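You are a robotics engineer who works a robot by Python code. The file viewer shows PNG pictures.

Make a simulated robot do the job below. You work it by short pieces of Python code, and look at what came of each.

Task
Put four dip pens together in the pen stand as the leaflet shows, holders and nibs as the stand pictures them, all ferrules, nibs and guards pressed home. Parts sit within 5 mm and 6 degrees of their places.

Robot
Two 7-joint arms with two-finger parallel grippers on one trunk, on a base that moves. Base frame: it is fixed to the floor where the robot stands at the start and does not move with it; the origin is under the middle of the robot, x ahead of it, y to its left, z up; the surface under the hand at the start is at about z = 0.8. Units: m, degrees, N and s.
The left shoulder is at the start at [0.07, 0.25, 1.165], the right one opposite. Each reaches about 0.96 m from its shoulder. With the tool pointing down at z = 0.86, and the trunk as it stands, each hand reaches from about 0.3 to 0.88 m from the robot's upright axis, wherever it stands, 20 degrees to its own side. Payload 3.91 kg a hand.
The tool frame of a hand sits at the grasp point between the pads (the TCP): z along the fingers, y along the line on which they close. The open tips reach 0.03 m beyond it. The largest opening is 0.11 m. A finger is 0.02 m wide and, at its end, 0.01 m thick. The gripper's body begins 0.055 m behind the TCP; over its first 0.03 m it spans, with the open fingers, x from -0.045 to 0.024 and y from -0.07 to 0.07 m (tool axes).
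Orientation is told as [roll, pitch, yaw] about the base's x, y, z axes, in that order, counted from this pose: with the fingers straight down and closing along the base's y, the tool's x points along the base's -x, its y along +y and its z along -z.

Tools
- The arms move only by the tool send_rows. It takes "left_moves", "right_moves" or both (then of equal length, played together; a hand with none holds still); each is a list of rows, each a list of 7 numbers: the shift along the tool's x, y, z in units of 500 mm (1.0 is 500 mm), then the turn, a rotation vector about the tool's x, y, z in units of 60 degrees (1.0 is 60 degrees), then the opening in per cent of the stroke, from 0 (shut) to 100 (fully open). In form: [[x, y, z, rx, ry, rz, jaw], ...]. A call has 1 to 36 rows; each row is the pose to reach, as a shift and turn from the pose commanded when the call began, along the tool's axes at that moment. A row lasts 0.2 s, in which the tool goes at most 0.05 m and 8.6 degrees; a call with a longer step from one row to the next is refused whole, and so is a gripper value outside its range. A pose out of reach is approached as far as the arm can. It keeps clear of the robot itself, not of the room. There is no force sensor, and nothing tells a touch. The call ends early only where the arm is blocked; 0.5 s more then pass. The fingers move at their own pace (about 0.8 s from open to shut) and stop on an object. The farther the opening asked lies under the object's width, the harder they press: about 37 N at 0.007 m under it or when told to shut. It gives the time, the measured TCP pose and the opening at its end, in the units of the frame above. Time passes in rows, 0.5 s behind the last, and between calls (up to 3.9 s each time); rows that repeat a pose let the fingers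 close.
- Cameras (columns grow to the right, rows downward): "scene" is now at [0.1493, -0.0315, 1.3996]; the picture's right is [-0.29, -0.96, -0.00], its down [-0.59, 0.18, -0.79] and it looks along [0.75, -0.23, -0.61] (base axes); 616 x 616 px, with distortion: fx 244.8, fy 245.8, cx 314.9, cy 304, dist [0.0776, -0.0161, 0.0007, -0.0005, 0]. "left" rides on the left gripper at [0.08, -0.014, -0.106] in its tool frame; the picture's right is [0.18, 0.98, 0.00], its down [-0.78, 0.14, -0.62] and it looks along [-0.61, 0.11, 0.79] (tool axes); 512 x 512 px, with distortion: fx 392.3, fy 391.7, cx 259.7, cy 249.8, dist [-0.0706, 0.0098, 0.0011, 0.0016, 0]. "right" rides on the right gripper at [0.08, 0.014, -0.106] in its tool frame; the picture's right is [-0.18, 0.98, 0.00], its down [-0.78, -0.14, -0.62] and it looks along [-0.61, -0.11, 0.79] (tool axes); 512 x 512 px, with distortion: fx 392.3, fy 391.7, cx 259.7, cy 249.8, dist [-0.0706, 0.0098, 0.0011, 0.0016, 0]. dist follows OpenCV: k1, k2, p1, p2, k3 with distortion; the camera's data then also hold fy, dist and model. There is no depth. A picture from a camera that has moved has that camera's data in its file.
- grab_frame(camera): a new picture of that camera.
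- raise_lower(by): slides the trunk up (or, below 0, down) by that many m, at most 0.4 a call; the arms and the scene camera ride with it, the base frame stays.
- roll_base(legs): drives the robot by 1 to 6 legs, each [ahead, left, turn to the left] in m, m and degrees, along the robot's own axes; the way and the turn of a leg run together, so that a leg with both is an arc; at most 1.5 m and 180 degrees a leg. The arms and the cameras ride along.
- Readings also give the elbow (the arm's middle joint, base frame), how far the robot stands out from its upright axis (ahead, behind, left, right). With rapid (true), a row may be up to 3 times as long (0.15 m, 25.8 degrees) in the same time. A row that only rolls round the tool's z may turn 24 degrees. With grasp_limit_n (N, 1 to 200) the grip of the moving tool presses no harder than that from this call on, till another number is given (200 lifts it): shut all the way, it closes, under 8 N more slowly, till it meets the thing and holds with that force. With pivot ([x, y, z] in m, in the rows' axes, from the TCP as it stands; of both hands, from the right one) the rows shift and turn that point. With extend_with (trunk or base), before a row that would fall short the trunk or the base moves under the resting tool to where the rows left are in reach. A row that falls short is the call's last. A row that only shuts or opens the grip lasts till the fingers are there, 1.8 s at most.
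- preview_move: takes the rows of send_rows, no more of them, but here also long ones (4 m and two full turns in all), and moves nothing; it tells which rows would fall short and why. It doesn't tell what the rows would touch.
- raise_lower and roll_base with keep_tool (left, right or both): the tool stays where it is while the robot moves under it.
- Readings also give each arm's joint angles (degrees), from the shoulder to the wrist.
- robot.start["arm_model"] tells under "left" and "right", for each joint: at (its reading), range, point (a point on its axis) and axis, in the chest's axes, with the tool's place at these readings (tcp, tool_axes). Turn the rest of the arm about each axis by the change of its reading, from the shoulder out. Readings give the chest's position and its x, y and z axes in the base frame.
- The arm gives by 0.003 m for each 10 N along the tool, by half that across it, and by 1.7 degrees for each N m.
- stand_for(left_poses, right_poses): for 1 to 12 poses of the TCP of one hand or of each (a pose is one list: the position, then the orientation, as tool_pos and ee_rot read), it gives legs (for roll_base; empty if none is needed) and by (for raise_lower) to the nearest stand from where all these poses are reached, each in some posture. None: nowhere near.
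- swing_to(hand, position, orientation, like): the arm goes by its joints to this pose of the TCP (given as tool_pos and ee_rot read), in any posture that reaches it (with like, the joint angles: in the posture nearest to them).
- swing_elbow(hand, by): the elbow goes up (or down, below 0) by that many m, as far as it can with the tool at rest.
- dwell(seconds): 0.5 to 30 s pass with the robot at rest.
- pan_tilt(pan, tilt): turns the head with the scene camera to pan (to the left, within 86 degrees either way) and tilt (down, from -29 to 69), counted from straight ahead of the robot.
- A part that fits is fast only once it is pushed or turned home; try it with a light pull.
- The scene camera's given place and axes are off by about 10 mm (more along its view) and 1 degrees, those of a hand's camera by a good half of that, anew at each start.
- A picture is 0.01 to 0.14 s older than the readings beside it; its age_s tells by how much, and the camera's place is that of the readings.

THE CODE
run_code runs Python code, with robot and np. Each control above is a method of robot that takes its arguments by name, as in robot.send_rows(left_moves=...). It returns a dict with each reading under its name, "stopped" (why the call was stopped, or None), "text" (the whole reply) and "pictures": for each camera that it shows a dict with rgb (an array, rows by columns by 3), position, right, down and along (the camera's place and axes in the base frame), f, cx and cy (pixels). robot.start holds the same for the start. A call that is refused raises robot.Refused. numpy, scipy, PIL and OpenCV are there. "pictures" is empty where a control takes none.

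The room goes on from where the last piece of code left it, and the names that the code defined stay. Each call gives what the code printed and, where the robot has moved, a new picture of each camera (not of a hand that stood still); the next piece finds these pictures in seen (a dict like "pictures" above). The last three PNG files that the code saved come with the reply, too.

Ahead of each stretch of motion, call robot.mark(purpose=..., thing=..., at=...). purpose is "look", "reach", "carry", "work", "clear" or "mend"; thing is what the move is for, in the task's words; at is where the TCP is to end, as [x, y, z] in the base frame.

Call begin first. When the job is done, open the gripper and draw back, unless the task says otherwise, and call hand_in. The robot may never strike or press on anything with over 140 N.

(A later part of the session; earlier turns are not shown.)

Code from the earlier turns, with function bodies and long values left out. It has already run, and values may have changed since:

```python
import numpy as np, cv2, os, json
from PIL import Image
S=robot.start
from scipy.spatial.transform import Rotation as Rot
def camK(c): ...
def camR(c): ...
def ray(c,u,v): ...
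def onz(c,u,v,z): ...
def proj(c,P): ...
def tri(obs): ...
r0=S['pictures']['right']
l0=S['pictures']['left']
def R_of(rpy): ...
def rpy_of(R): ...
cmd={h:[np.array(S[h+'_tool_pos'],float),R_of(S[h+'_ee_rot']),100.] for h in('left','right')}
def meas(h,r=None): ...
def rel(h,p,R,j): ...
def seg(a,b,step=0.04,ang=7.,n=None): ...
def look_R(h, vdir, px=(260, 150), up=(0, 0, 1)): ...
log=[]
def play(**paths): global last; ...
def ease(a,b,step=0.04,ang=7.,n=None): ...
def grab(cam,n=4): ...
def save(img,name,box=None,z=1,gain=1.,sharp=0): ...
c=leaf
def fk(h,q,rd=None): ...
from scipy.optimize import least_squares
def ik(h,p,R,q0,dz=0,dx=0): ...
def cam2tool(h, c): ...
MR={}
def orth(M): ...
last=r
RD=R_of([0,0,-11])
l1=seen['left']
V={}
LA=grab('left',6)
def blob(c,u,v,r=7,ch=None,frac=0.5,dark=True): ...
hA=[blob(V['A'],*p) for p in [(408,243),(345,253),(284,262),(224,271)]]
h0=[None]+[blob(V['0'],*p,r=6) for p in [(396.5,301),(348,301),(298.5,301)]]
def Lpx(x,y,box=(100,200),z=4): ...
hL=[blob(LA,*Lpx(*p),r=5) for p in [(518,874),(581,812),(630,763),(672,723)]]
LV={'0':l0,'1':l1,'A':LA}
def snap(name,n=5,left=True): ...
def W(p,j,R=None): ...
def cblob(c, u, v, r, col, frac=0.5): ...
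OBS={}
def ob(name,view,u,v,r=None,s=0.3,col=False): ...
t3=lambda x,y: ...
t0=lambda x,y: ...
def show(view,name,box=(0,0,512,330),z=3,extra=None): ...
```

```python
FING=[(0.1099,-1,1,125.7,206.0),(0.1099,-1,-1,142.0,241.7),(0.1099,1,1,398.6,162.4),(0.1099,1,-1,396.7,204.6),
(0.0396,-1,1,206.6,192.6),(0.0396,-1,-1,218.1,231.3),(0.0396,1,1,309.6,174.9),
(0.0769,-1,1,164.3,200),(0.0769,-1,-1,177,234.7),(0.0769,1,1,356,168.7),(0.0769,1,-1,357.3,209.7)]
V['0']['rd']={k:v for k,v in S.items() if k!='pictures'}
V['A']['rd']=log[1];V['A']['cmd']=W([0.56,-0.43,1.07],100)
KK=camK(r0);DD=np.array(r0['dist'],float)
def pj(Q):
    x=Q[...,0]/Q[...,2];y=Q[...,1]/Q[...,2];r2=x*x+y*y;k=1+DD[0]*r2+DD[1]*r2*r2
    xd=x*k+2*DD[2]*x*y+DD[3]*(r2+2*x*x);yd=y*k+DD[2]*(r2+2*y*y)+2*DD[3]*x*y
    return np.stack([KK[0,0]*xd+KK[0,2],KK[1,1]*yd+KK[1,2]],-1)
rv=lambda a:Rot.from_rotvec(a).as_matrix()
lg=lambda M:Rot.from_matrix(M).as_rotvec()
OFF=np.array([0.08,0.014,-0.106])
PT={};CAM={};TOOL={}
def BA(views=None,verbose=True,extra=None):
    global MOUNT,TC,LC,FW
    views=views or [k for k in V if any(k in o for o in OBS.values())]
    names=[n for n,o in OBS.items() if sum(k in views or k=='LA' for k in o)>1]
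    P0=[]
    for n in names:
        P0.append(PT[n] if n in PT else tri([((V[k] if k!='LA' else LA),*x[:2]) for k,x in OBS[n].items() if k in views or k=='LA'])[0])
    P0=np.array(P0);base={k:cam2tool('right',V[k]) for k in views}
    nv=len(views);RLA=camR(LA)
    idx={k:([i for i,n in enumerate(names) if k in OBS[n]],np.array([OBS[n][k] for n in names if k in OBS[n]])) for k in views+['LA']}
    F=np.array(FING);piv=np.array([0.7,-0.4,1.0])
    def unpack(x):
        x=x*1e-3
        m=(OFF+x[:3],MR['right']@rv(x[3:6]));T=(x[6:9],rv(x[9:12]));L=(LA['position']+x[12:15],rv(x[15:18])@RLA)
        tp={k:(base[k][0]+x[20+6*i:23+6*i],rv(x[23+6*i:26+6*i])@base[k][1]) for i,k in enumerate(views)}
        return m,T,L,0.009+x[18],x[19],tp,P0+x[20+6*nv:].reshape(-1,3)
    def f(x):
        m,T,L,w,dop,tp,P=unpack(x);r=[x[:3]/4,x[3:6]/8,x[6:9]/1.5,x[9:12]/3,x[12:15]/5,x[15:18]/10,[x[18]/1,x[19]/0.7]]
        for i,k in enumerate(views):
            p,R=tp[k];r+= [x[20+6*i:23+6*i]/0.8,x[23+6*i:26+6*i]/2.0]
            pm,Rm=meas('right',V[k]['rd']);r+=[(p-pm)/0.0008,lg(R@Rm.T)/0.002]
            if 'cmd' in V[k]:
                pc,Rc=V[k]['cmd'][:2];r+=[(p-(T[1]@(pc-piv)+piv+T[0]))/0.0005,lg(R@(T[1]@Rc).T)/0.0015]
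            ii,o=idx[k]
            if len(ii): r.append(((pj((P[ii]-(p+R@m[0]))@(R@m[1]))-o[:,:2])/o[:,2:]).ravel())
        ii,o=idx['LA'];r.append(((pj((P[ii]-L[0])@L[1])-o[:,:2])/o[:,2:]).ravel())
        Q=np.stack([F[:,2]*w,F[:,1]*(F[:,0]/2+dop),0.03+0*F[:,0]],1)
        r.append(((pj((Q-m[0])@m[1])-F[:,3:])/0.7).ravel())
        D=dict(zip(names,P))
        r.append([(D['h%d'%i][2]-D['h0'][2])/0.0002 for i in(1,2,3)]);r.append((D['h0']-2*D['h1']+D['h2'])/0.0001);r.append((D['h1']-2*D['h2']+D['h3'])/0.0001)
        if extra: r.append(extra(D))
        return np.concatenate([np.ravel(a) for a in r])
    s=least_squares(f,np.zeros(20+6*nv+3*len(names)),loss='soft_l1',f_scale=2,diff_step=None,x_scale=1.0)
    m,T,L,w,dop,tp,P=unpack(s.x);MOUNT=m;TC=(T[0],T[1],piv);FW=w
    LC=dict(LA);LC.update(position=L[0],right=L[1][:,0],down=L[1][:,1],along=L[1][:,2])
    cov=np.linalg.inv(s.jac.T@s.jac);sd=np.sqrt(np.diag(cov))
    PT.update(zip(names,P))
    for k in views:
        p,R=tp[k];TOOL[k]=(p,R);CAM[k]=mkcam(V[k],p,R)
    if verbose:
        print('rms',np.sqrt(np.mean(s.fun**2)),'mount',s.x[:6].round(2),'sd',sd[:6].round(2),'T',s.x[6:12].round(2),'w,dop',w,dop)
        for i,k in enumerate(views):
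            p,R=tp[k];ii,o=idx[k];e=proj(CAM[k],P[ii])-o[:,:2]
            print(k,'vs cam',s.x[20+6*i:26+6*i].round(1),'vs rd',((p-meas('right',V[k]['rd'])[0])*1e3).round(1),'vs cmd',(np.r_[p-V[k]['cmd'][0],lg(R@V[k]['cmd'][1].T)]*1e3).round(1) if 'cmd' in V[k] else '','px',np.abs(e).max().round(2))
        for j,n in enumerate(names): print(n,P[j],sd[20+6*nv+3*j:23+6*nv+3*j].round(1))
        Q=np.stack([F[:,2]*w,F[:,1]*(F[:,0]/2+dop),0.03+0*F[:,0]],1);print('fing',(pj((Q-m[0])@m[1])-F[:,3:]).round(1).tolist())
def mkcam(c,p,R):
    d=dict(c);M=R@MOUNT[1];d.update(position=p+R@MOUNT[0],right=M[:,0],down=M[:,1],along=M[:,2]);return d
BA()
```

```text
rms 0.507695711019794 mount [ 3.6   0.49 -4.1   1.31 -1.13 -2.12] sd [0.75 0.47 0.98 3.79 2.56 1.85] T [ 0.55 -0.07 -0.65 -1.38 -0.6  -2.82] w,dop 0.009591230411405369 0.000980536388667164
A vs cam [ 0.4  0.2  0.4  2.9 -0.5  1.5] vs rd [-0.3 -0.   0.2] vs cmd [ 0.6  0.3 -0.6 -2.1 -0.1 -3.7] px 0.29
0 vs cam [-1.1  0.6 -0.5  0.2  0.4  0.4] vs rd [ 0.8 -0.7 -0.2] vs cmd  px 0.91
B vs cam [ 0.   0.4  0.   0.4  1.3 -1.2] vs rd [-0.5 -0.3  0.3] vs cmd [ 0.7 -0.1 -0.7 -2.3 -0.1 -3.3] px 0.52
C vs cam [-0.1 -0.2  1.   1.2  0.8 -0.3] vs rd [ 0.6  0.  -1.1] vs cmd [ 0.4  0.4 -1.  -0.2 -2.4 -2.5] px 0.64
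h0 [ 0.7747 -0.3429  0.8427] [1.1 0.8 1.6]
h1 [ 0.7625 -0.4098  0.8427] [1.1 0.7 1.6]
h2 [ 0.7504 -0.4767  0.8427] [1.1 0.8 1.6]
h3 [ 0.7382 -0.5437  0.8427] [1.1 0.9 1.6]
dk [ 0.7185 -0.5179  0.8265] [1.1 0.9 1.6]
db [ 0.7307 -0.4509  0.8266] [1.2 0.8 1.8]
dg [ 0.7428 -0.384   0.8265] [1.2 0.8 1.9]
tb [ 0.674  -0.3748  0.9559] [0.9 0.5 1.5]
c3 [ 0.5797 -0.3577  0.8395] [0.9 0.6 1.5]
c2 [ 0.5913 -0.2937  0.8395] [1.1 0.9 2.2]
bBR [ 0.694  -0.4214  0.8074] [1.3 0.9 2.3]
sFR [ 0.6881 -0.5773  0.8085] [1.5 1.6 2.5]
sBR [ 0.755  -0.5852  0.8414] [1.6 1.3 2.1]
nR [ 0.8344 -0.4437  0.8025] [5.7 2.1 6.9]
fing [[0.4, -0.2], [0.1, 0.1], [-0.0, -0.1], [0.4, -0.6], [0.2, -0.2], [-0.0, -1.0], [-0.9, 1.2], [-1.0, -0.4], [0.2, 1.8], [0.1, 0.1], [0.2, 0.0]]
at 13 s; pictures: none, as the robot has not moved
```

```python
def circ(P,r,ax=(0,0,1),n=48):
    ax=np.array(ax,float);ax/=np.linalg.norm(ax);a=np.cross(ax,[0,1,0]);a/=np.linalg.norm(a);b=np.cross(ax,a)
    t=np.linspace(0,2*np.pi,n,endpoint=False);return np.array(P)+r*(np.outer(np.cos(t),a)+np.outer(np.sin(t),b))
def overlay(c,curves,box=None,z=6,gain=1.1,flip=False,pad=18,sharp=0.5):
    U=[proj(c,x) for x in curves]
    if box is None:
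        a=np.concatenate(U);box=(int(max(0,a[:,0].min()-pad)),int(max(0,a[:,1].min()-pad)),int(min(512,a[:,0].max()+pad)),int(min(512,a[:,1].max()+pad)))
    im=c['rgb'].astype(np.float32);im=im+sharp*(im-cv2.GaussianBlur(im,(0,0),1.2))
    im=np.clip(gain*cv2.resize(im[box[1]:box[3],box[0]:box[2]],None,fx=z,fy=z,interpolation=cv2.INTER_CUBIC),0,255).astype(np.uint8).copy()
    for u in U:
        for x,y in (u+.5-box[:2])*z-.5: cv2.circle(im,(int(round(x)),int(round(y))),1,(0,255,255),-1)
    return im[::-1,::-1] if flip else im
def side(ims,name):
    H=max(i.shape[0] for i in ims)
    Image.fromarray(np.concatenate([np.pad(i,((0,H-i.shape[0]),(0,6),(0,0))) for i in ims],1)).save(name)
def lc(k):
    d=dict(LC);d['rgb']=LV[k]['rgb'];return d
t=PT['tb']
cv_=[circ(t,0.0045,n=24),circ(t,0.003,n=16),circ(t-[0,0,0.044],0.007,n=24),circ(t-[0,0,0.044],0.0045,n=24),circ([t[0],t[1],0.8355],0.0042,n=16)]
side([overlay(CAM[k],cv_,z=7) for k in 'ABC']+[overlay(lc('C'),cv_,z=7,flip=True)],'a.png')
cv_=[circ(PT['h1'],0.0042,n=16)]
side([overlay(CAM[k],cv_,z=14,pad=8,gain=1.8) for k in 'ABC'],'b.png')
```

```text
at 13 s; pictures: a.png, b.png
```

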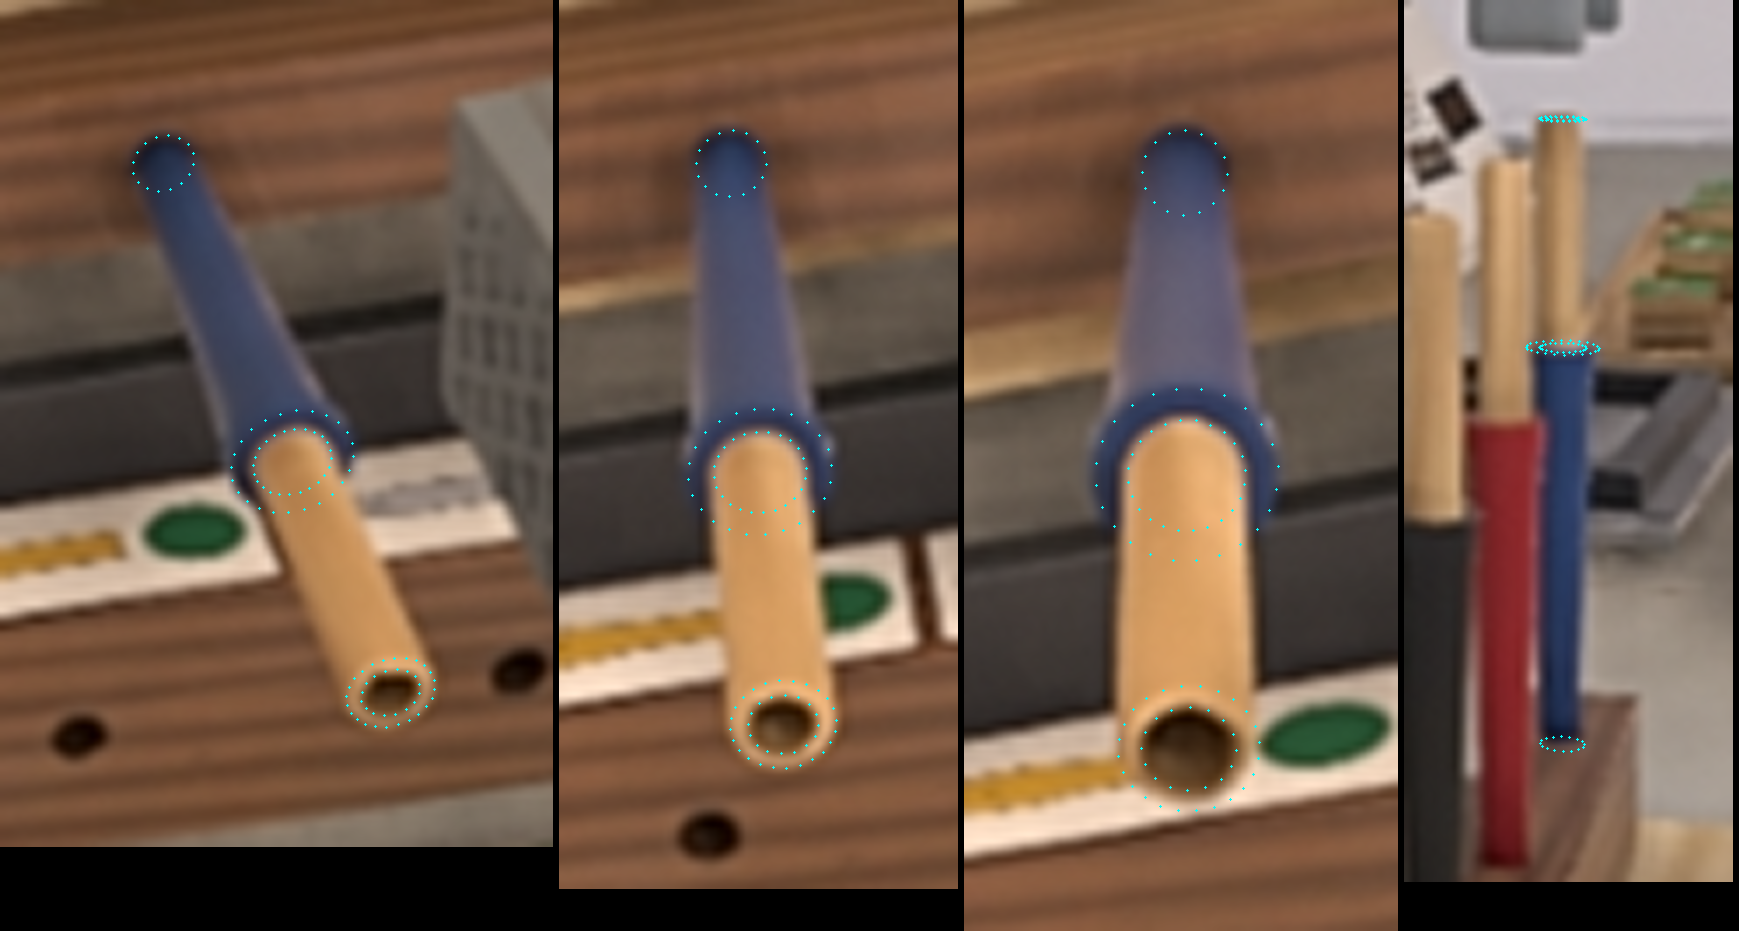

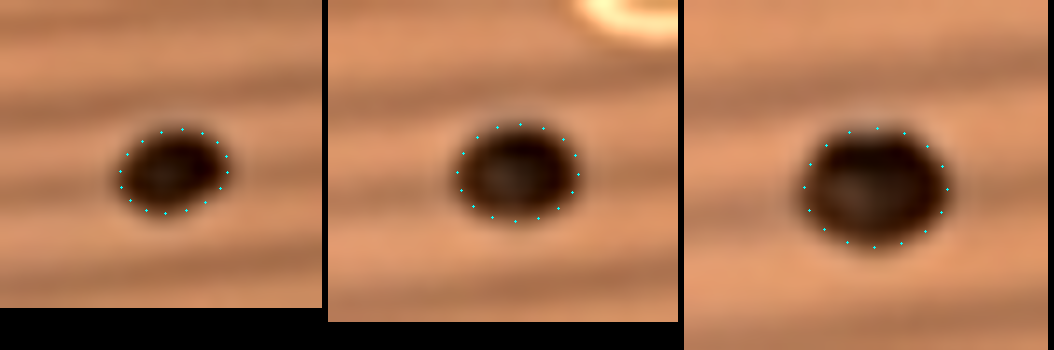

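```python
RT=R_of([0,0,-10.3])
def Wt(p,j,R=None):
    R=RT if R is None else R
    return [TC[1].T@(np.array(p,float)-TC[0]-TC[2])+TC[2],TC[1].T@R,j]
def jaw(mm): return mm/110*100
def go(*ws,step=0.03,start=None):
    P=[];a=start or cmd['right']
    for w in ws:
        st=step
        if len(w)==4: st=w[3];w=w[:3]
        P+=ease(a,w,st);a=w
    return P
t=PT['tb']
robot.mark(purpose='reach',thing='blue holder',at=[t[0],t[1],0.95])
play(right=go(Wt([t[0],t[1],0.95],24),step=0.02))
snap('D')
play(right=[Wt([t[0],t[1],0.95],0)])
snap('E')
side([overlay(V[k],[],box=(200,40,330,330),z=4) for k in 'DE'],'a.png')
```

```text
right t 13.9 pos [ 0.6716 -0.3757  0.9499] rpy [0.1, 0.1, -10.0] open 0.0261 err mm [-1.8 -1.  -0.8] deg [0.04 0.05 0.14]
D camtool [ 0.6738 -0.3744  0.9496] d [ 0.37  0.36 -1.12] [ -0.04  -0.06 -10.14]
right t 14.5 pos [ 0.6731 -0.3736  0.9505] rpy [0.1, 0.2, -10.0] open 0.0081 err mm [-0.3  1.1 -0.2] deg [0.05 0.14 0.14]
E camtool [ 0.674  -0.3735  0.951 ] d [0.6  1.22 0.27] [ -0.02   0.09 -10.15]
at 15 s; pictures: scene, right, a.png
```

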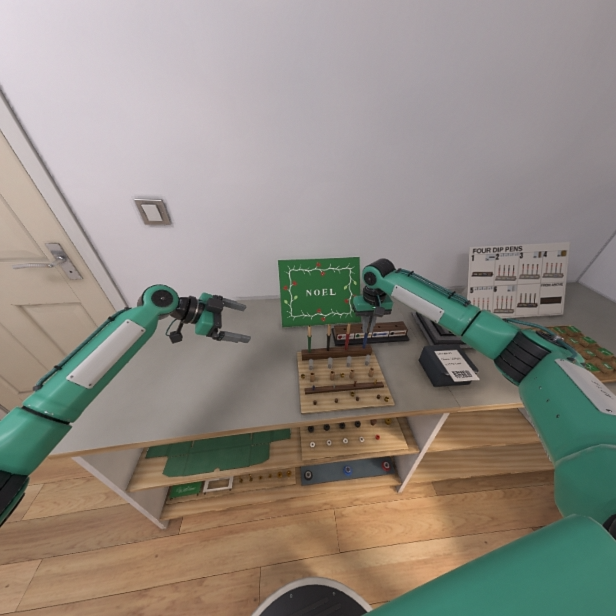

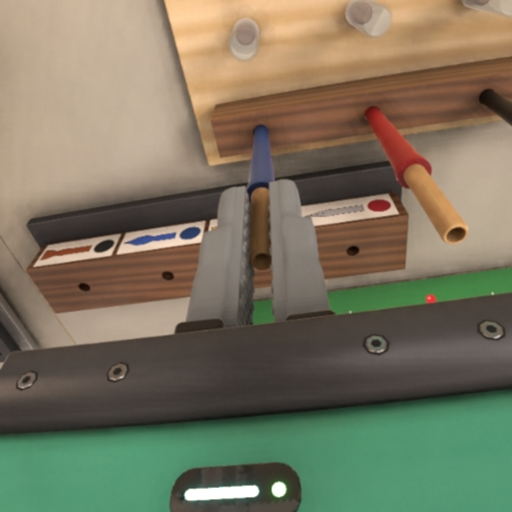

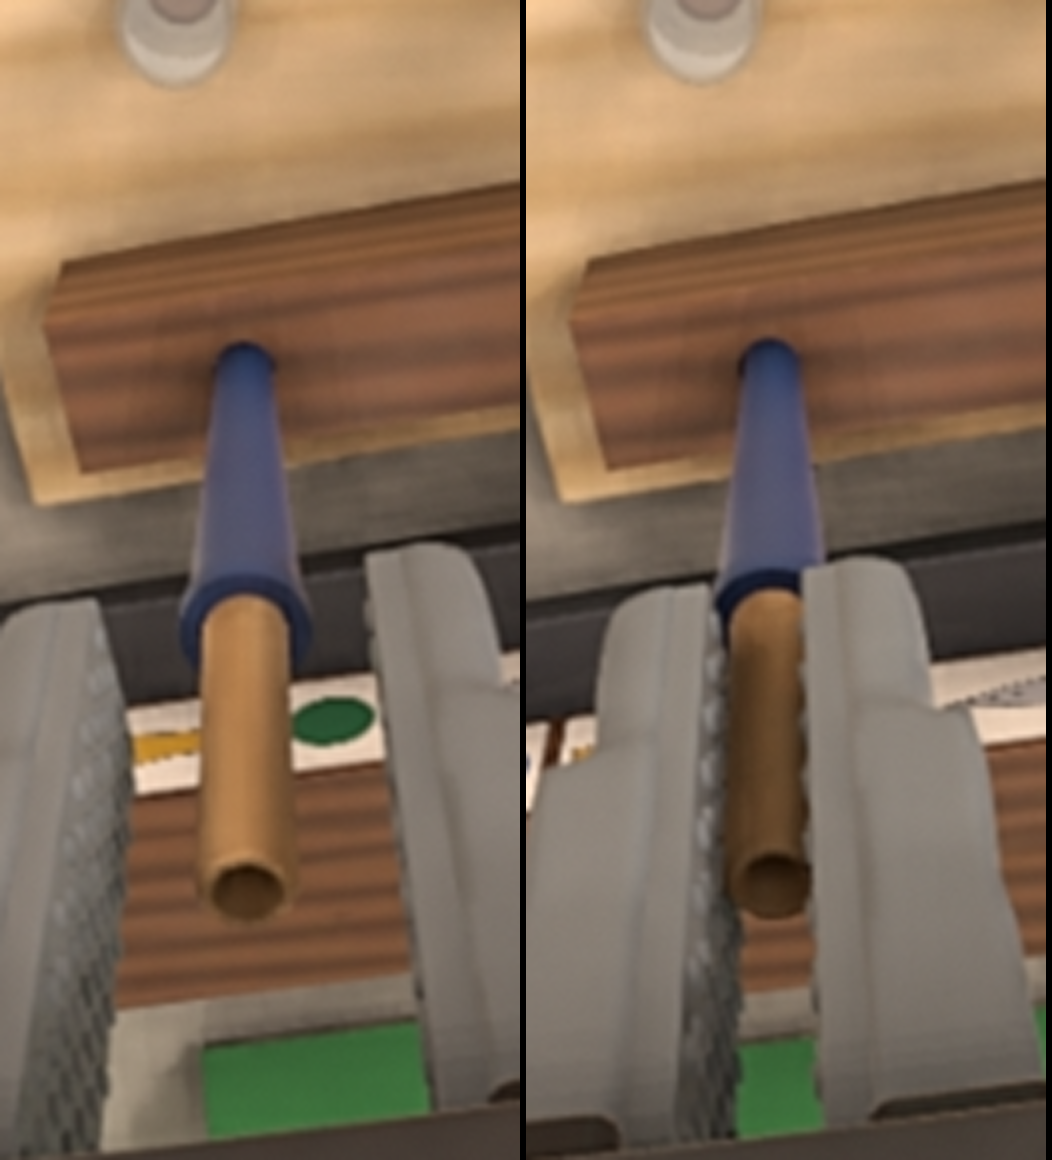

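```python
h=PT['h2']
robot.mark(purpose='carry',thing='blue holder',at=[h[0],h[1],0.96])
play(right=go(Wt([t[0],t[1],0.985],0)+[0.012],Wt([t[0]+0.012,t[1]-0.012,1.002],0),Wt([h[0],h[1],0.998],0),step=0.025))
snap('F')
side([overlay(V['F'],[],box=(200,60,330,290),z=5),overlay(LV['F'],[],box=(215,90,300,240),z=7,flip=True)],'a.png')
```

```text
right t 17.5 pos [ 0.7492 -0.4775  0.9988] rpy [0.1, 0.1, -10.0] open 0.008 err mm [-0.9 -1.   0.3] deg [0.04 0.05 0.14]
F camtool [ 0.7491 -0.4763  0.9982] d [-0.93  0.22 -0.32] [ -0.05   0.08 -10.12]
at 18 s; pictures: scene, right, a.png
```

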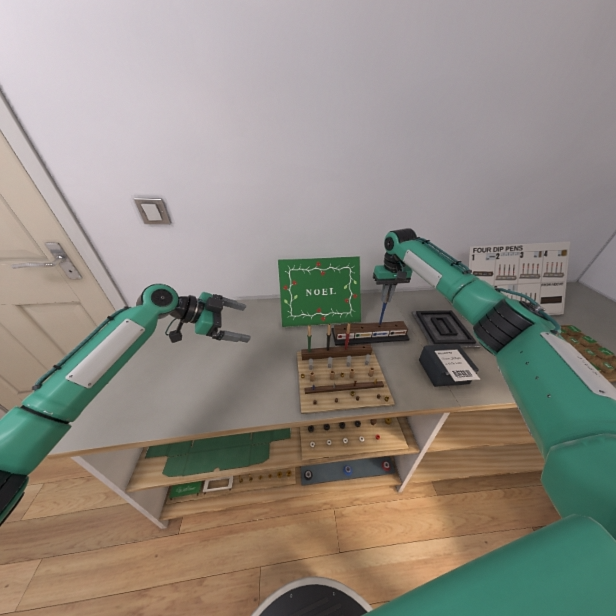

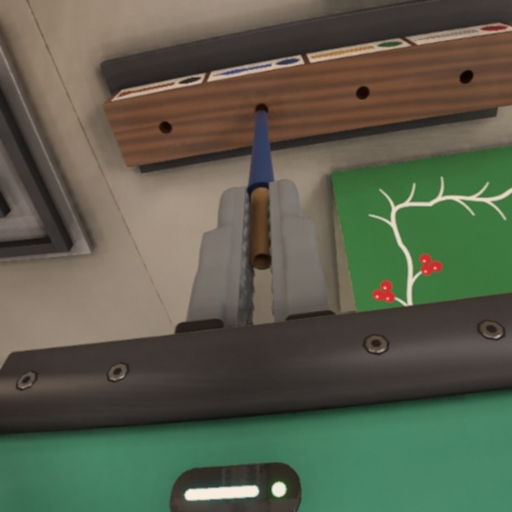

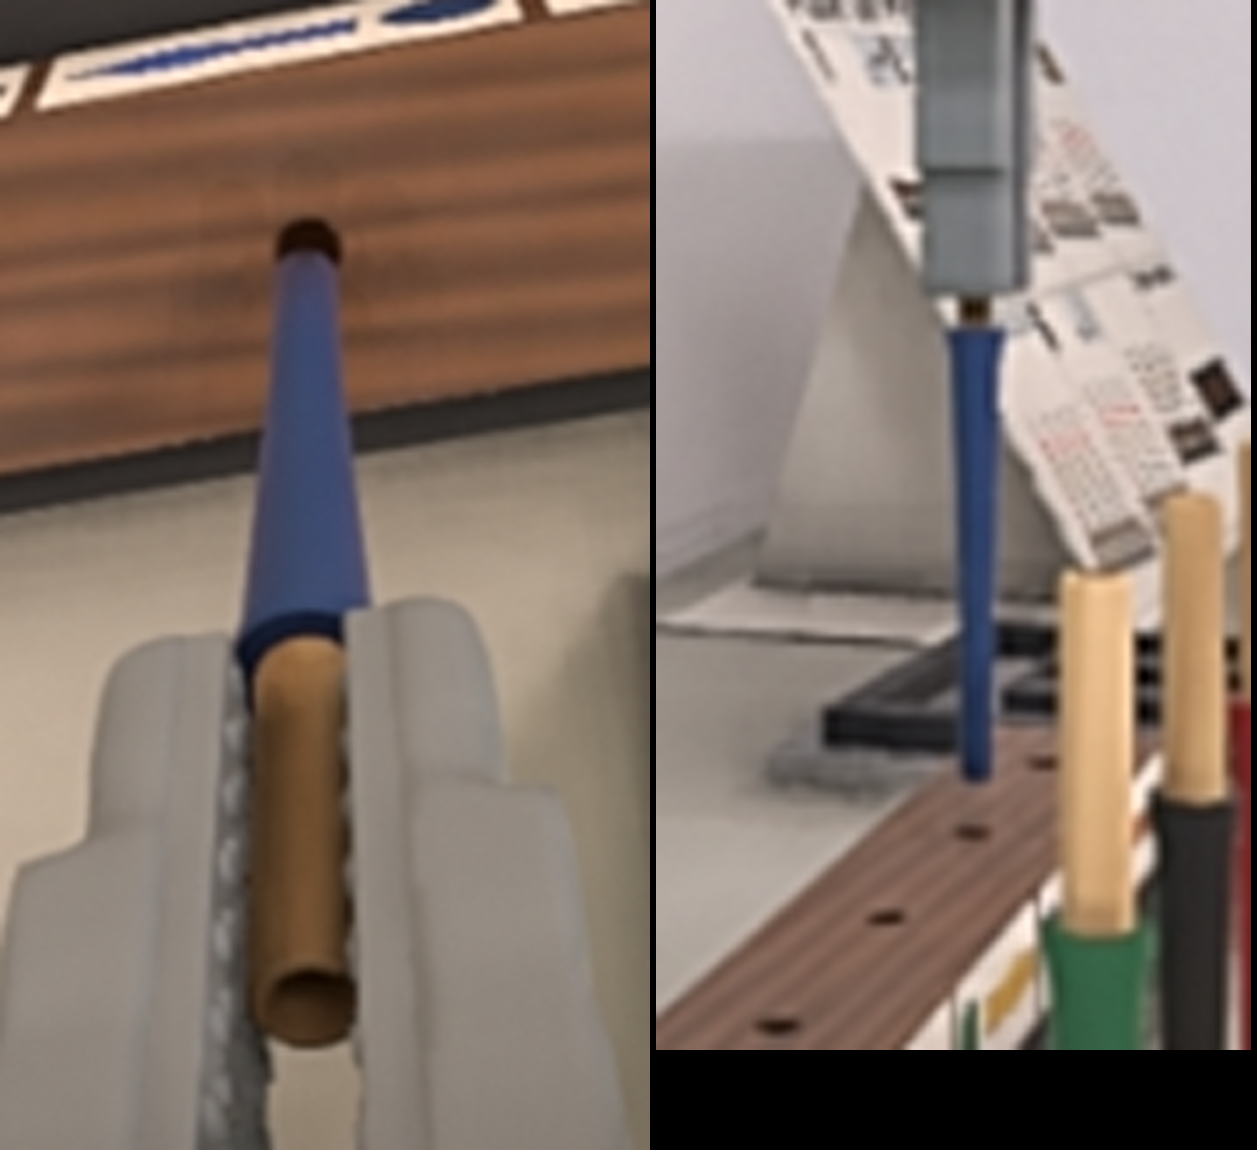

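```python
from scipy.ndimage import map_coordinates
def samp(c,U):
    im=c['rgb'].astype(np.float32)
    return np.stack([map_coordinates(im[...,k],[U[...,1],U[...,0]],order=3,mode='nearest') for k in range(3)],-1)
def lat(c,P):
    d=np.array(P)-c['position'];n=np.cross([0,0,1],d);return n/np.linalg.norm(n)   # to the left of the view
def edges(c,P,r,dz=0.001,win=0.002,nz=5):
    # offsets (mm) of the two silhouette edges of an upright cylinder at P: centre (to the left), radius
    n=lat(c,P);s=np.arange(-r-win-0.001,r+win+0.001,0.00005)
    Q=np.array(P)+s[None,:,None]*n+np.linspace(-dz,dz,nz)[:,None,None]*np.array([0,0,1.])
    I=samp(c,proj(c,Q.reshape(-1,3))).reshape(nz,len(s),3).mean(0)
    g=np.linalg.norm(np.gradient(I,axis=0),axis=1);e=[]
    for sg in(-1,1):
        m=np.abs(s-sg*r)<win;i=np.argmax(g*m)
        a=b=i
        while a>0 and g[a-1]>0.6*g[i]:a-=1
        while b<len(s)-1 and g[b+1]>0.6*g[i]:b+=1
        w=g[a:b+1]-0.6*g[i];e.append((s[a:b+1]*w).sum()/w.sum())
    return round((e[0]+e[1])/2*1e3,2),round((e[1]-e[0])/2*1e3,2)
def nomcam(k):
    return mkcam(V[k],*cam2tool('right',V[k]))
def auto(view,names,r_mm):
    c=CAM.get(view) or nomcam(view)
    for n in names:
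        u,v=proj(c,PT[n])[0];r=int(round(r_mm*1e-3*392/np.linalg.norm(PT[n]-c['position'])))
        b=blob(c,u,v,r);b=blob(c,b[0],b[1],r);OBS[n][view]=(b[0],b[1],0.3);print(view,n,np.round(np.array(b[:2])-[u,v],1),np.round(b[2:],1))
auto('F',['h0','h1','h3'],7);auto('E',['h0','h2','h3','dk','db','dr'],7);auto('D',['h0','h3','dk','dg','dr','tb'],7)
del OBS['tb']['D']
ob('tr','E',456,234,11);ob('tr','D',456,234,11)
BA()
h=PT['h2'];c=CAM['F'];print('lat R',lat(c,h),'lat L',lat(LC,h))
for z in (0.862,0.87,0.88,0.89,0.90,0.92,0.94,0.95,0.965):
    rr=0.0035+max(0,z-0.87)*0.03 if z<0.96 else 0.0045
    print(z,'R',edges(c,[h[0],h[1],z],rr,0.002),'L',edges(lc('F'),[h[0],h[1],z],rr,0.002,0.003))
for i in range(4):
    u=proj(LC,PT['h%d'%i])[0];print(i,np.round(np.array(blob(LV['F'],*u,r=5))[:2]-u,2))
cv_=[circ(h,0.0042,n=16),circ([h[0],h[1],0.857],0.0035,n=16)]
side([overlay(CAM['F'],cv_,z=16,pad=10,gain=1.6),overlay(lc('F'),cv_,z=16,pad=10,gain=1.6,flip=True)],'a.png')
```

```text
F h0 [-0.5 -0.7] [15.  11.2]
F h1 [-0.1 -0.8] [13.8 12.2]
F h3 [ 0.1 -0.8] [12.6 11. ]
E h0 [1.4 0.9] [12.1  9.2]
E h2 [1.2 1. ] [12.   8.5]
E h3 [0.9 1. ] [11.4  6.9]
E dk [1.  1.1] [19.   9.7]
E db [1.1 1. ] [18.9 10.9]
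Traceback (most recent call last):
  File "code17", line 28, in <module>
    auto('F',['h0','h1','h3'],7);auto('E',['h0','h2','h3','dk','db','dr'],7);auto('D',['h0','h3','dk','dg','dr','tb'],7)
                                 ~~~~^^^^^^^^^^^^^^^^^^^^^^^^^^^^^^^^^^^^^^^
  File "code17", line 26, in auto
    u,v=proj(c,PT[n])[0];r=int(round(r_mm*1e-3*392/np.linalg.norm(PT[n]-c['position'])))
               ~~^^^
KeyError: 'dr'
at 18 s; pictures: none, as the robot has not moved
```

```python
ob('dr','E',379,206,14);ob('dr','D',379,206,14)
auto('D',['h0','h3','dk','dg'],7)
ob('tr','E',456,234,11);ob('tr','D',456,234,11)
BA()
h=PT['h2'];c=CAM['F'];print('lat R',lat(c,h),'lat L',lat(LC,h))
for z in (0.862,0.87,0.88,0.89,0.90,0.92,0.94,0.95,0.965):
    rr=0.0035+max(0,z-0.87)*0.03 if z<0.96 else 0.0045
    print(z,'R',edges(c,[h[0],h[1],z],rr,0.002),'L',edges(lc('F'),[h[0],h[1],z],rr,0.002,0.003))
for i in range(4):
    u=proj(LC,PT['h%d'%i])[0];print(i,np.round(np.array(blob(LV['F'],*u,r=5))[:2]-u,2))
cv_=[circ(h,0.0042,n=16),circ([h[0],h[1],0.857],0.0035,n=16)]
side([overlay(CAM['F'],cv_,z=16,pad=10,gain=1.6),overlay(lc('F'),cv_,z=16,pad=10,gain=1.6,flip=True)],'a.png')
```

```text
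D h0 [0.9 0.7] [10.4  9.7]
D h3 [0.7 1.1] [11.4  7. ]
D dk [0.8 1.3] [19.   9.8]
D dg [0.4 1.4] [20.8 11.7]
rms 0.5567220876467026 mount [ 3.65  0.21 -4.17  1.51  0.42 -1.23] sd [0.63 0.33 0.92 2.27 1.83 1.58] T [ 0.07  0.17 -0.51 -0.95  0.11 -1.04] w,dop 0.009596859440721823 0.0009929499491803126
A vs cam [ 0.3  0.1  0.5  2.9 -0.3  2. ] vs rd [-0.4 -0.1  0.3] vs cmd [ 0.5  0.2 -0.5 -2.1  0.2 -3.1] px 0.28
0 vs cam [-1.1  0.5 -0.5  0.1  0.5  0.3] vs rd [ 0.8 -0.8 -0.2] vs cmd  px 0.94
B vs cam [-0.1  0.4  0.2  0.5  1.5 -0.3] vs rd [-0.7 -0.3  0.5] vs cmd [ 0.5 -0.1 -0.5 -2.2  0.1 -2.4] px 0.52
C vs cam [-0.2 -0.2  1.1  1.2  0.7  0.5] vs rd [ 0.4  0.1 -0.9] vs cmd [ 0.2  0.5 -0.8 -0.2 -2.5 -1.8] px 0.64
D vs cam [-0.8 -0.1  0.2  1.5  1.6 -0.1] vs rd [ 1.4  1.3 -0.1] vs cmd [-0.4  0.3 -0.9 -0.7  0.2 -0.1] px 0.44
E vs cam [-0.5 -0.8 -0.7  1.2  0.1  0.5] vs rd [ 0.4 -0.7 -0.2] vs cmd [ 0.1  0.4 -0.4 -0.3  1.2  0.3] px 0.2
F vs cam [ 0.4 -0.2  0.3  1.4 -0.3  0.1] vs rd [ 0.3  1.  -0.3] vs cmd [-0.5  0.  -0.  -0.7  0.6  0.3] px 0.15
h0 [ 0.7749 -0.3424  0.8426] [0.8 0.5 1.1]
h1 [ 0.7627 -0.4094  0.8426] [0.8 0.5 1.1]
h2 [ 0.7505 -0.4764  0.8426] [0.7 0.5 1.1]
h3 [ 0.7383 -0.5434  0.8426] [0.8 0.6 1.1]
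dk [ 0.7186 -0.5176  0.8263] [0.8 0.6 1.2]
db [ 0.7306 -0.4506  0.8267] [0.9 0.5 1.3]
dg [ 0.7427 -0.3836  0.8269] [0.9 0.5 1.5]
dr [ 0.7541 -0.3169  0.8281] [2.1 0.6 3.2]
tb [ 0.6738 -0.3747  0.9562] [0.8 0.3 1.3]
tr [ 0.6849 -0.3106  0.9571] [1.  0.5 1.4]
c3 [ 0.5795 -0.3574  0.8399] [0.7 0.5 1.4]
c2 [ 0.591  -0.2936  0.8402] [0.9 0.8 2. ]
bBR [ 0.6939 -0.421   0.8076] [1.1 0.6 2. ]
sFR [ 0.6883 -0.577   0.8083] [1.3 1.4 2.3]
sBR [ 0.7552 -0.5849  0.8411] [1.4 1.1 1.8]
nR [ 0.8346 -0.4432  0.8025] [5.6 1.9 6.7]
fing [[0.4, -0.1], [0.1, 0.2], [-0.1, -0.1], [0.4, -0.7], [0.3, -0.2], [0.0, -0.9], [-0.8, 1.2], [-1.0, -0.4], [0.2, 1.9], [0.1, 0.0], [0.2, -0.0]]
lat R [ 0.3327  0.943  -0.    ] lat L [ 0.9964  0.085  -0.    ]
0.862 R (np.float64(-0.21), np.float64(4.01)) L (np.float64(-0.45), np.float64(3.23))
0.87 R (np.float64(-0.35), np.float64(3.89)) L (np.float64(-0.21), np.float64(3.25))
0.88 R (np.float64(-0.37), np.float64(4.03)) L (np.float64(-0.49), np.float64(3.19))
0.89 R (np.float64(-0.42), np.float64(4.09)) L (np.float64(-0.6), np.float64(4.6))
0.9 R (np.float64(-0.28), np.float64(4.63)) L (np.float64(0.25), np.float64(3.87))
0.92 R (np.float64(-0.52), np.float64(5.14)) L (np.float64(0.09), np.float64(4.44))
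0.94 R (np.float64(-0.46), np.float64(5.8)) L (np.float64(0.12), np.float64(5.46))
0.95 R (np.float64(-0.0), np.float64(6.67)) L (np.float64(0.35), np.float64(5.6))
0.965 R (np.float64(-1.42), np.float64(4.41)) L (np.float64(0.42), np.float64(3.85))
0 [0.42 0.03]
1 [0.34 0.1 ]
2 [0.53 0.  ]
3 [ 0.41 -0.12]
at 18 s; pictures: a.png
```

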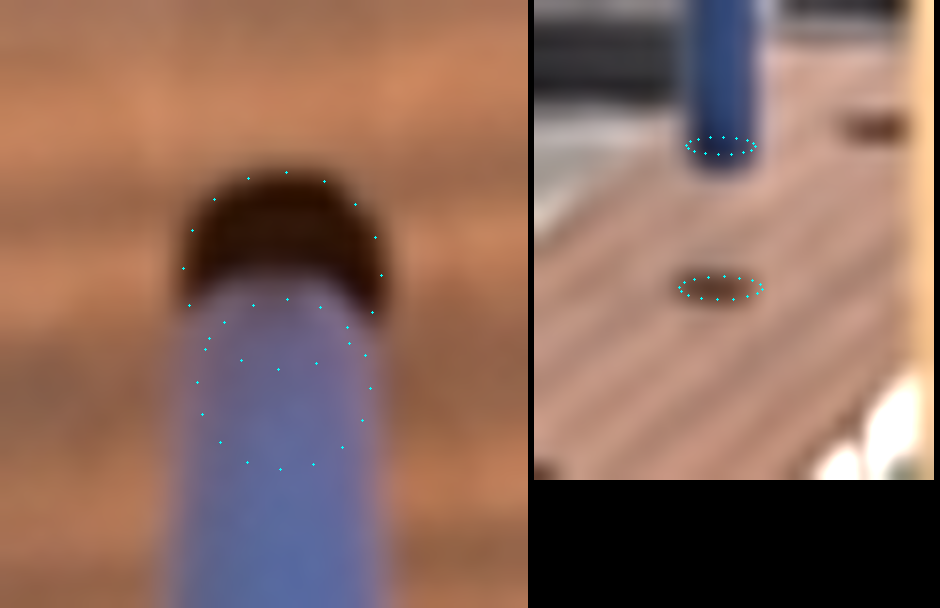

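```python
def lc(k,roi=(120,40,400,150)):
    # left camera for picture k: small rotation from the shift of still background against picture LA
    a=LA['rgb'].mean(2).astype(np.float32);b=LV[k]['rgb'].mean(2).astype(np.float32)
    pts=[];sh=[]
    for (x0,y0,x1,y1) in [(268,50,330,92),(325,85,365,160),(100,100,170,158),(355,50,400,100)]:
        M=np.eye(2,3,dtype=np.float32)
        try:
            cc,M=cv2.findTransformECC(a[y0:y1,x0:x1].copy(),b[y0:y1,x0:x1].copy(),M,cv2.MOTION_TRANSLATION,(3,100,1e-5),None,3)
            if cc>0.97: sh.append(M[:,2])
        except cv2.error: pass
    sh=np.array(sh);s=np.median(sh,0)
    d=dict(LC);d['rgb']=LV[k]['rgb'];d['cx']=LC['cx']+s[0];d['cy']=LC['cy']+s[1];d['sh']=sh
    return d
print(lc('F')['sh'],lc('C')['sh'],lc('E')['sh'])
def shift(d,j=None):
    return [cmd['right'][0]+np.array(d)*1e-3,cmd['right'][1],cmd['right'][2] if j is None else j]
play(right=go(shift([0.9,0.05,-10.5]),step=0.006))
snap('G');auto('G',['h0','h1','h3'],7);BA(verbose=False)
h=PT['h2'];c=CAM['G'];print(TOOL['G'][0]-TOOL['F'][0],TOOL['G'][0]-h)
L=lc('G')
for z in (0.851,0.86,0.87,0.88,0.89,0.90,0.92,0.935):
    rr=0.0037+max(0,z-0.86)*0.03
    print(z,'R',*edges(c,[h[0],h[1],z],rr,0.002),'L',*edges(L,[h[0],h[1],z],rr,0.002,0.003))
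cv_=[circ(h,0.0043,n=16),circ([h[0],h[1],0.844],0.0037,n=16)]
side([overlay(c,cv_,z=16,pad=10,gain=1.6),overlay(L,cv_,z=16,pad=10,gain=1.6,flip=True)],'a.png')
```

```text
[[0.3408 0.0754]
 [0.1913 0.0269]
 [0.3909 0.0533]
 [0.1513 0.1164]] [[0.2746 0.1436]
 [0.1798 0.03  ]
 [0.4287 0.0181]
 [0.1035 0.1192]] [[ 0.0869  0.282 ]
 [ 0.0704  0.181 ]
 [ 0.2953  0.1092]
 [-0.062   0.2926]]
right t 19.2 pos [ 0.7499 -0.4761  0.9899] rpy [0.1, 0.1, -10.0] open 0.008 err mm [-1.1  0.4  1.9] deg [0.04 0.05 0.14]
G camtool [ 0.7494 -0.4762  0.9884] d [-1.57  0.3   0.42] [ -0.01   0.05 -10.16]
G h0 [ 0.6 -1.5] [15.5 11.5]
G h1 [ 0.5 -1.5] [14.7 12.5]
G h3 [-0.1 -1.4] [13.2 11.3]
[ 0.0008 -0.0001 -0.0102] [-0.0002 -0.0003  0.1455]
0.851 R -0.24 4.11 L 0.22 3.86
0.86 R -0.27 4.14 L 0.25 3.82
0.87 R -0.23 3.97 L 0.4 3.59
0.88 R -0.28 4.03 L 0.13 3.46
0.89 R -0.29 4.27 L -0.05 4.47
0.9 R -0.25 4.79 L 0.41 4.05
0.92 R -0.35 5.38 L 0.85 4.89
0.935 R -0.37 5.82 L -0.84 6.74
at 19 s; pictures: scene, right, a.png
```

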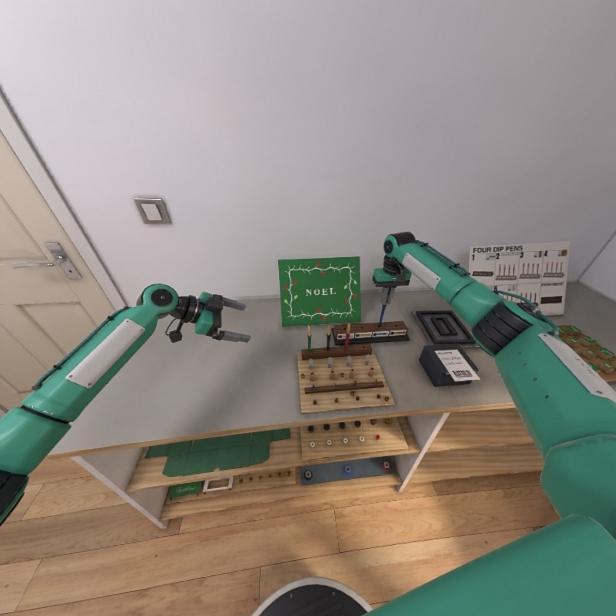

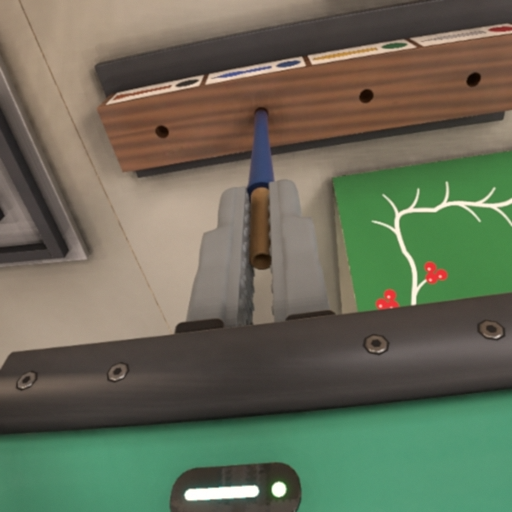

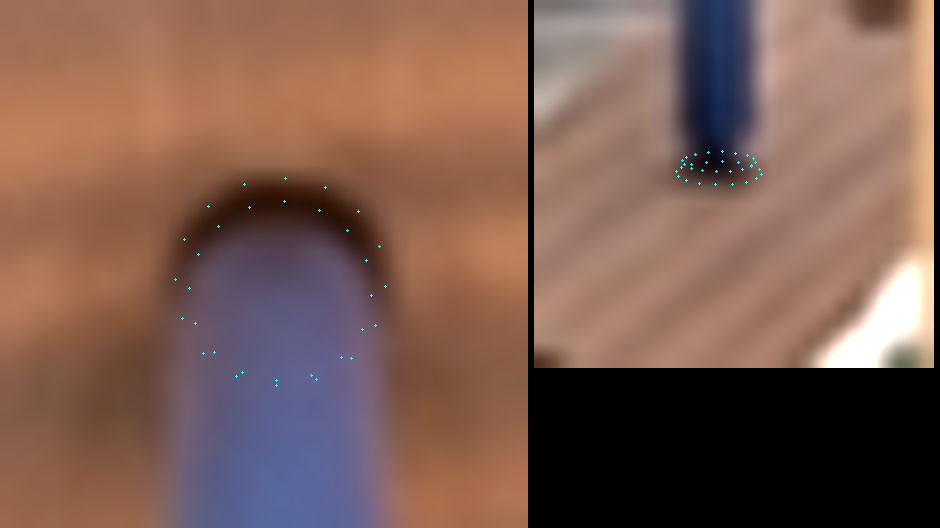

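```python
play(right=go(shift([0,0.2,-6])+[0.004],shift([0,0.2,-27]),step=0.008))
snap('H');auto('H',['h0','h1','h3'],7);BA(verbose=False)
print(TOOL['H'][0]-TOOL['G'][0],TOOL['H'][0]-PT['h2'])
side([overlay(V[k],[],box=(230,100,295,290),z=5) for k in 'GH']+[overlay(LV['H'],[],box=(215,90,300,240),z=6,flip=True)],'a.png')
```

```text
right t 20.8 pos [ 0.7508 -0.4752  0.9629] rpy [0.1, 0.2, -10.0] open 0.008 err mm [-0.2  1.1  1.9] deg [0.05 0.14 0.14]
H camtool [ 0.7517 -0.4759  0.961 ] d [ 0.7   0.43 -0.04] [  0.02   0.08 -10.11]
H h0 [0.  1.5] [17.2 12.3]
H h1 [0.2 1.6] [15.9 13.5]
H h3 [0.9 1.5] [14.3 11.9]
[ 0.0005  0.0006 -0.0273] [0.0003 0.0003 0.1182]
at 21 s; pictures: scene, right, a.png
```

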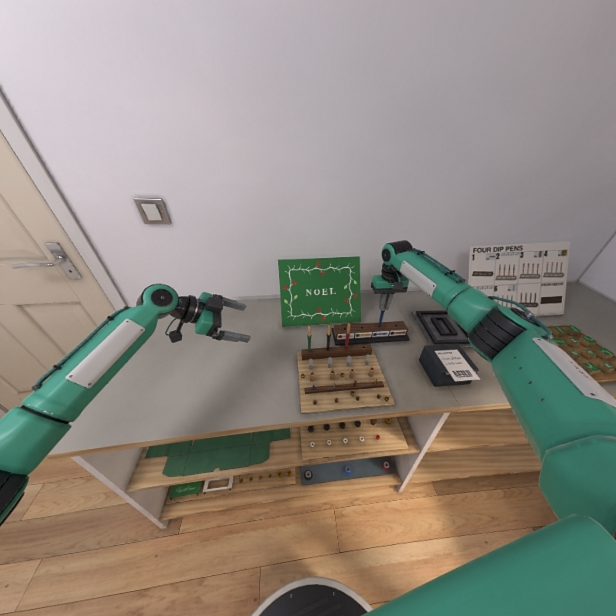

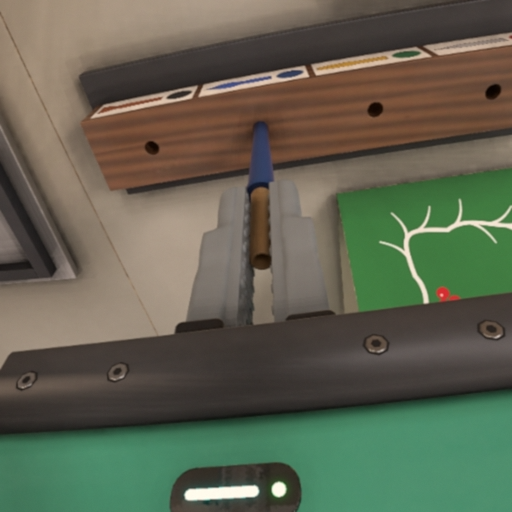

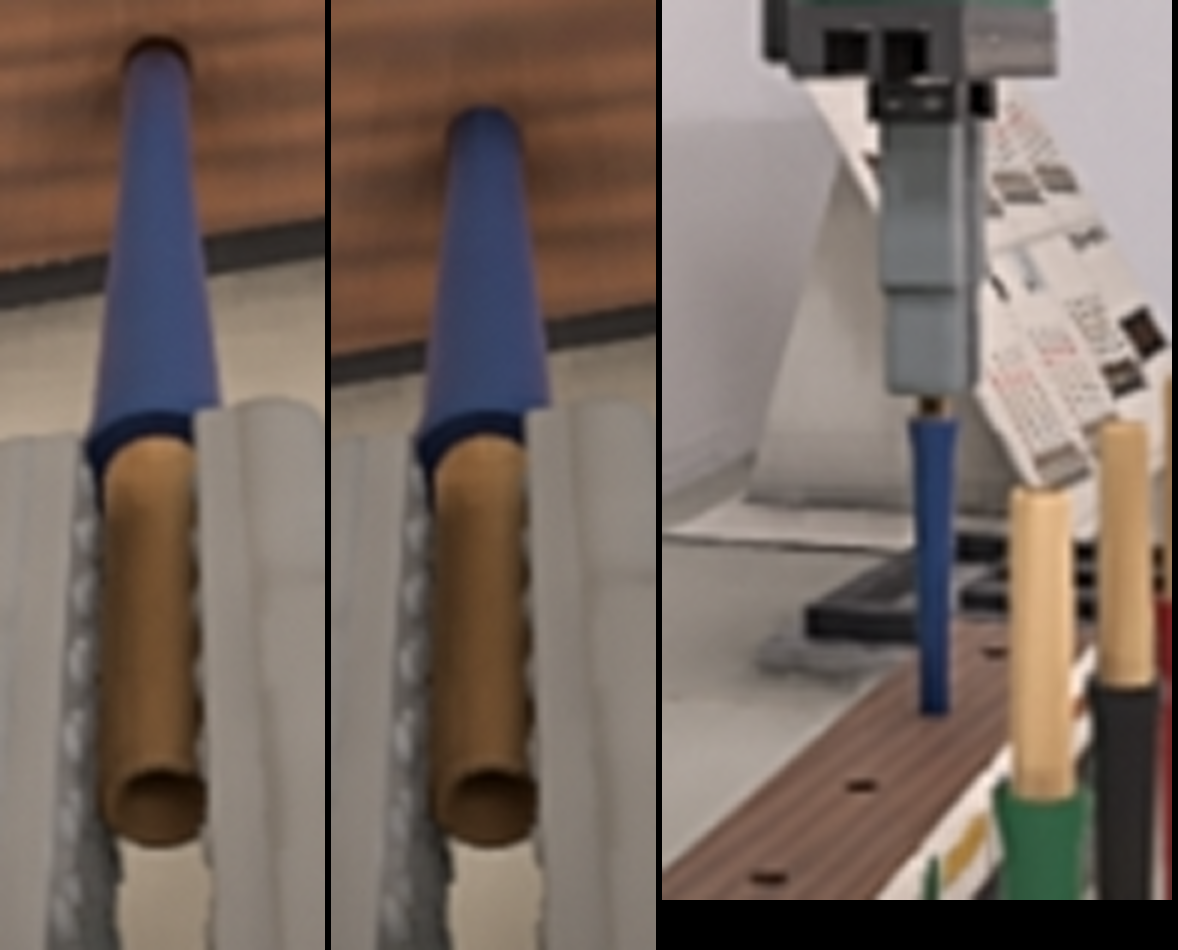

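```python
play(right=go(shift([0,0,-6]),step=0.004))
snap('I');auto('I',['h1','h3'],7);BA(verbose=False)
print(TOOL['I'][0]-TOOL['H'][0],TOOL['I'][0]-PT['h2'])
side([overlay(V[k],[],box=(230,100,295,290),z=5) for k in 'HI']+[overlay(LV[k],[],box=(225,90,290,240),z=6,flip=True) for k in 'HI'],'a.png')
```

```text
right t 21.4 pos [ 0.7504 -0.4765  0.955 ] rpy [0.1, 0.2, -10.0] open 0.008 err mm [-0.6 -0.2 -0. ] deg [0.05 0.14 0.14]
I camtool [ 0.7506 -0.4757  0.955 ] d [-0.38  0.61 -0.06] [  0.01   0.1  -10.19]
I h1 [ 0.3 -0.2] [16.3 13.8]
I h3 [-0.1 -0.5] [14.9 12.1]
[-0.     -0.0001 -0.0063] [0.0002 0.0002 0.112 ]
at 21 s; pictures: scene, right, a.png
```

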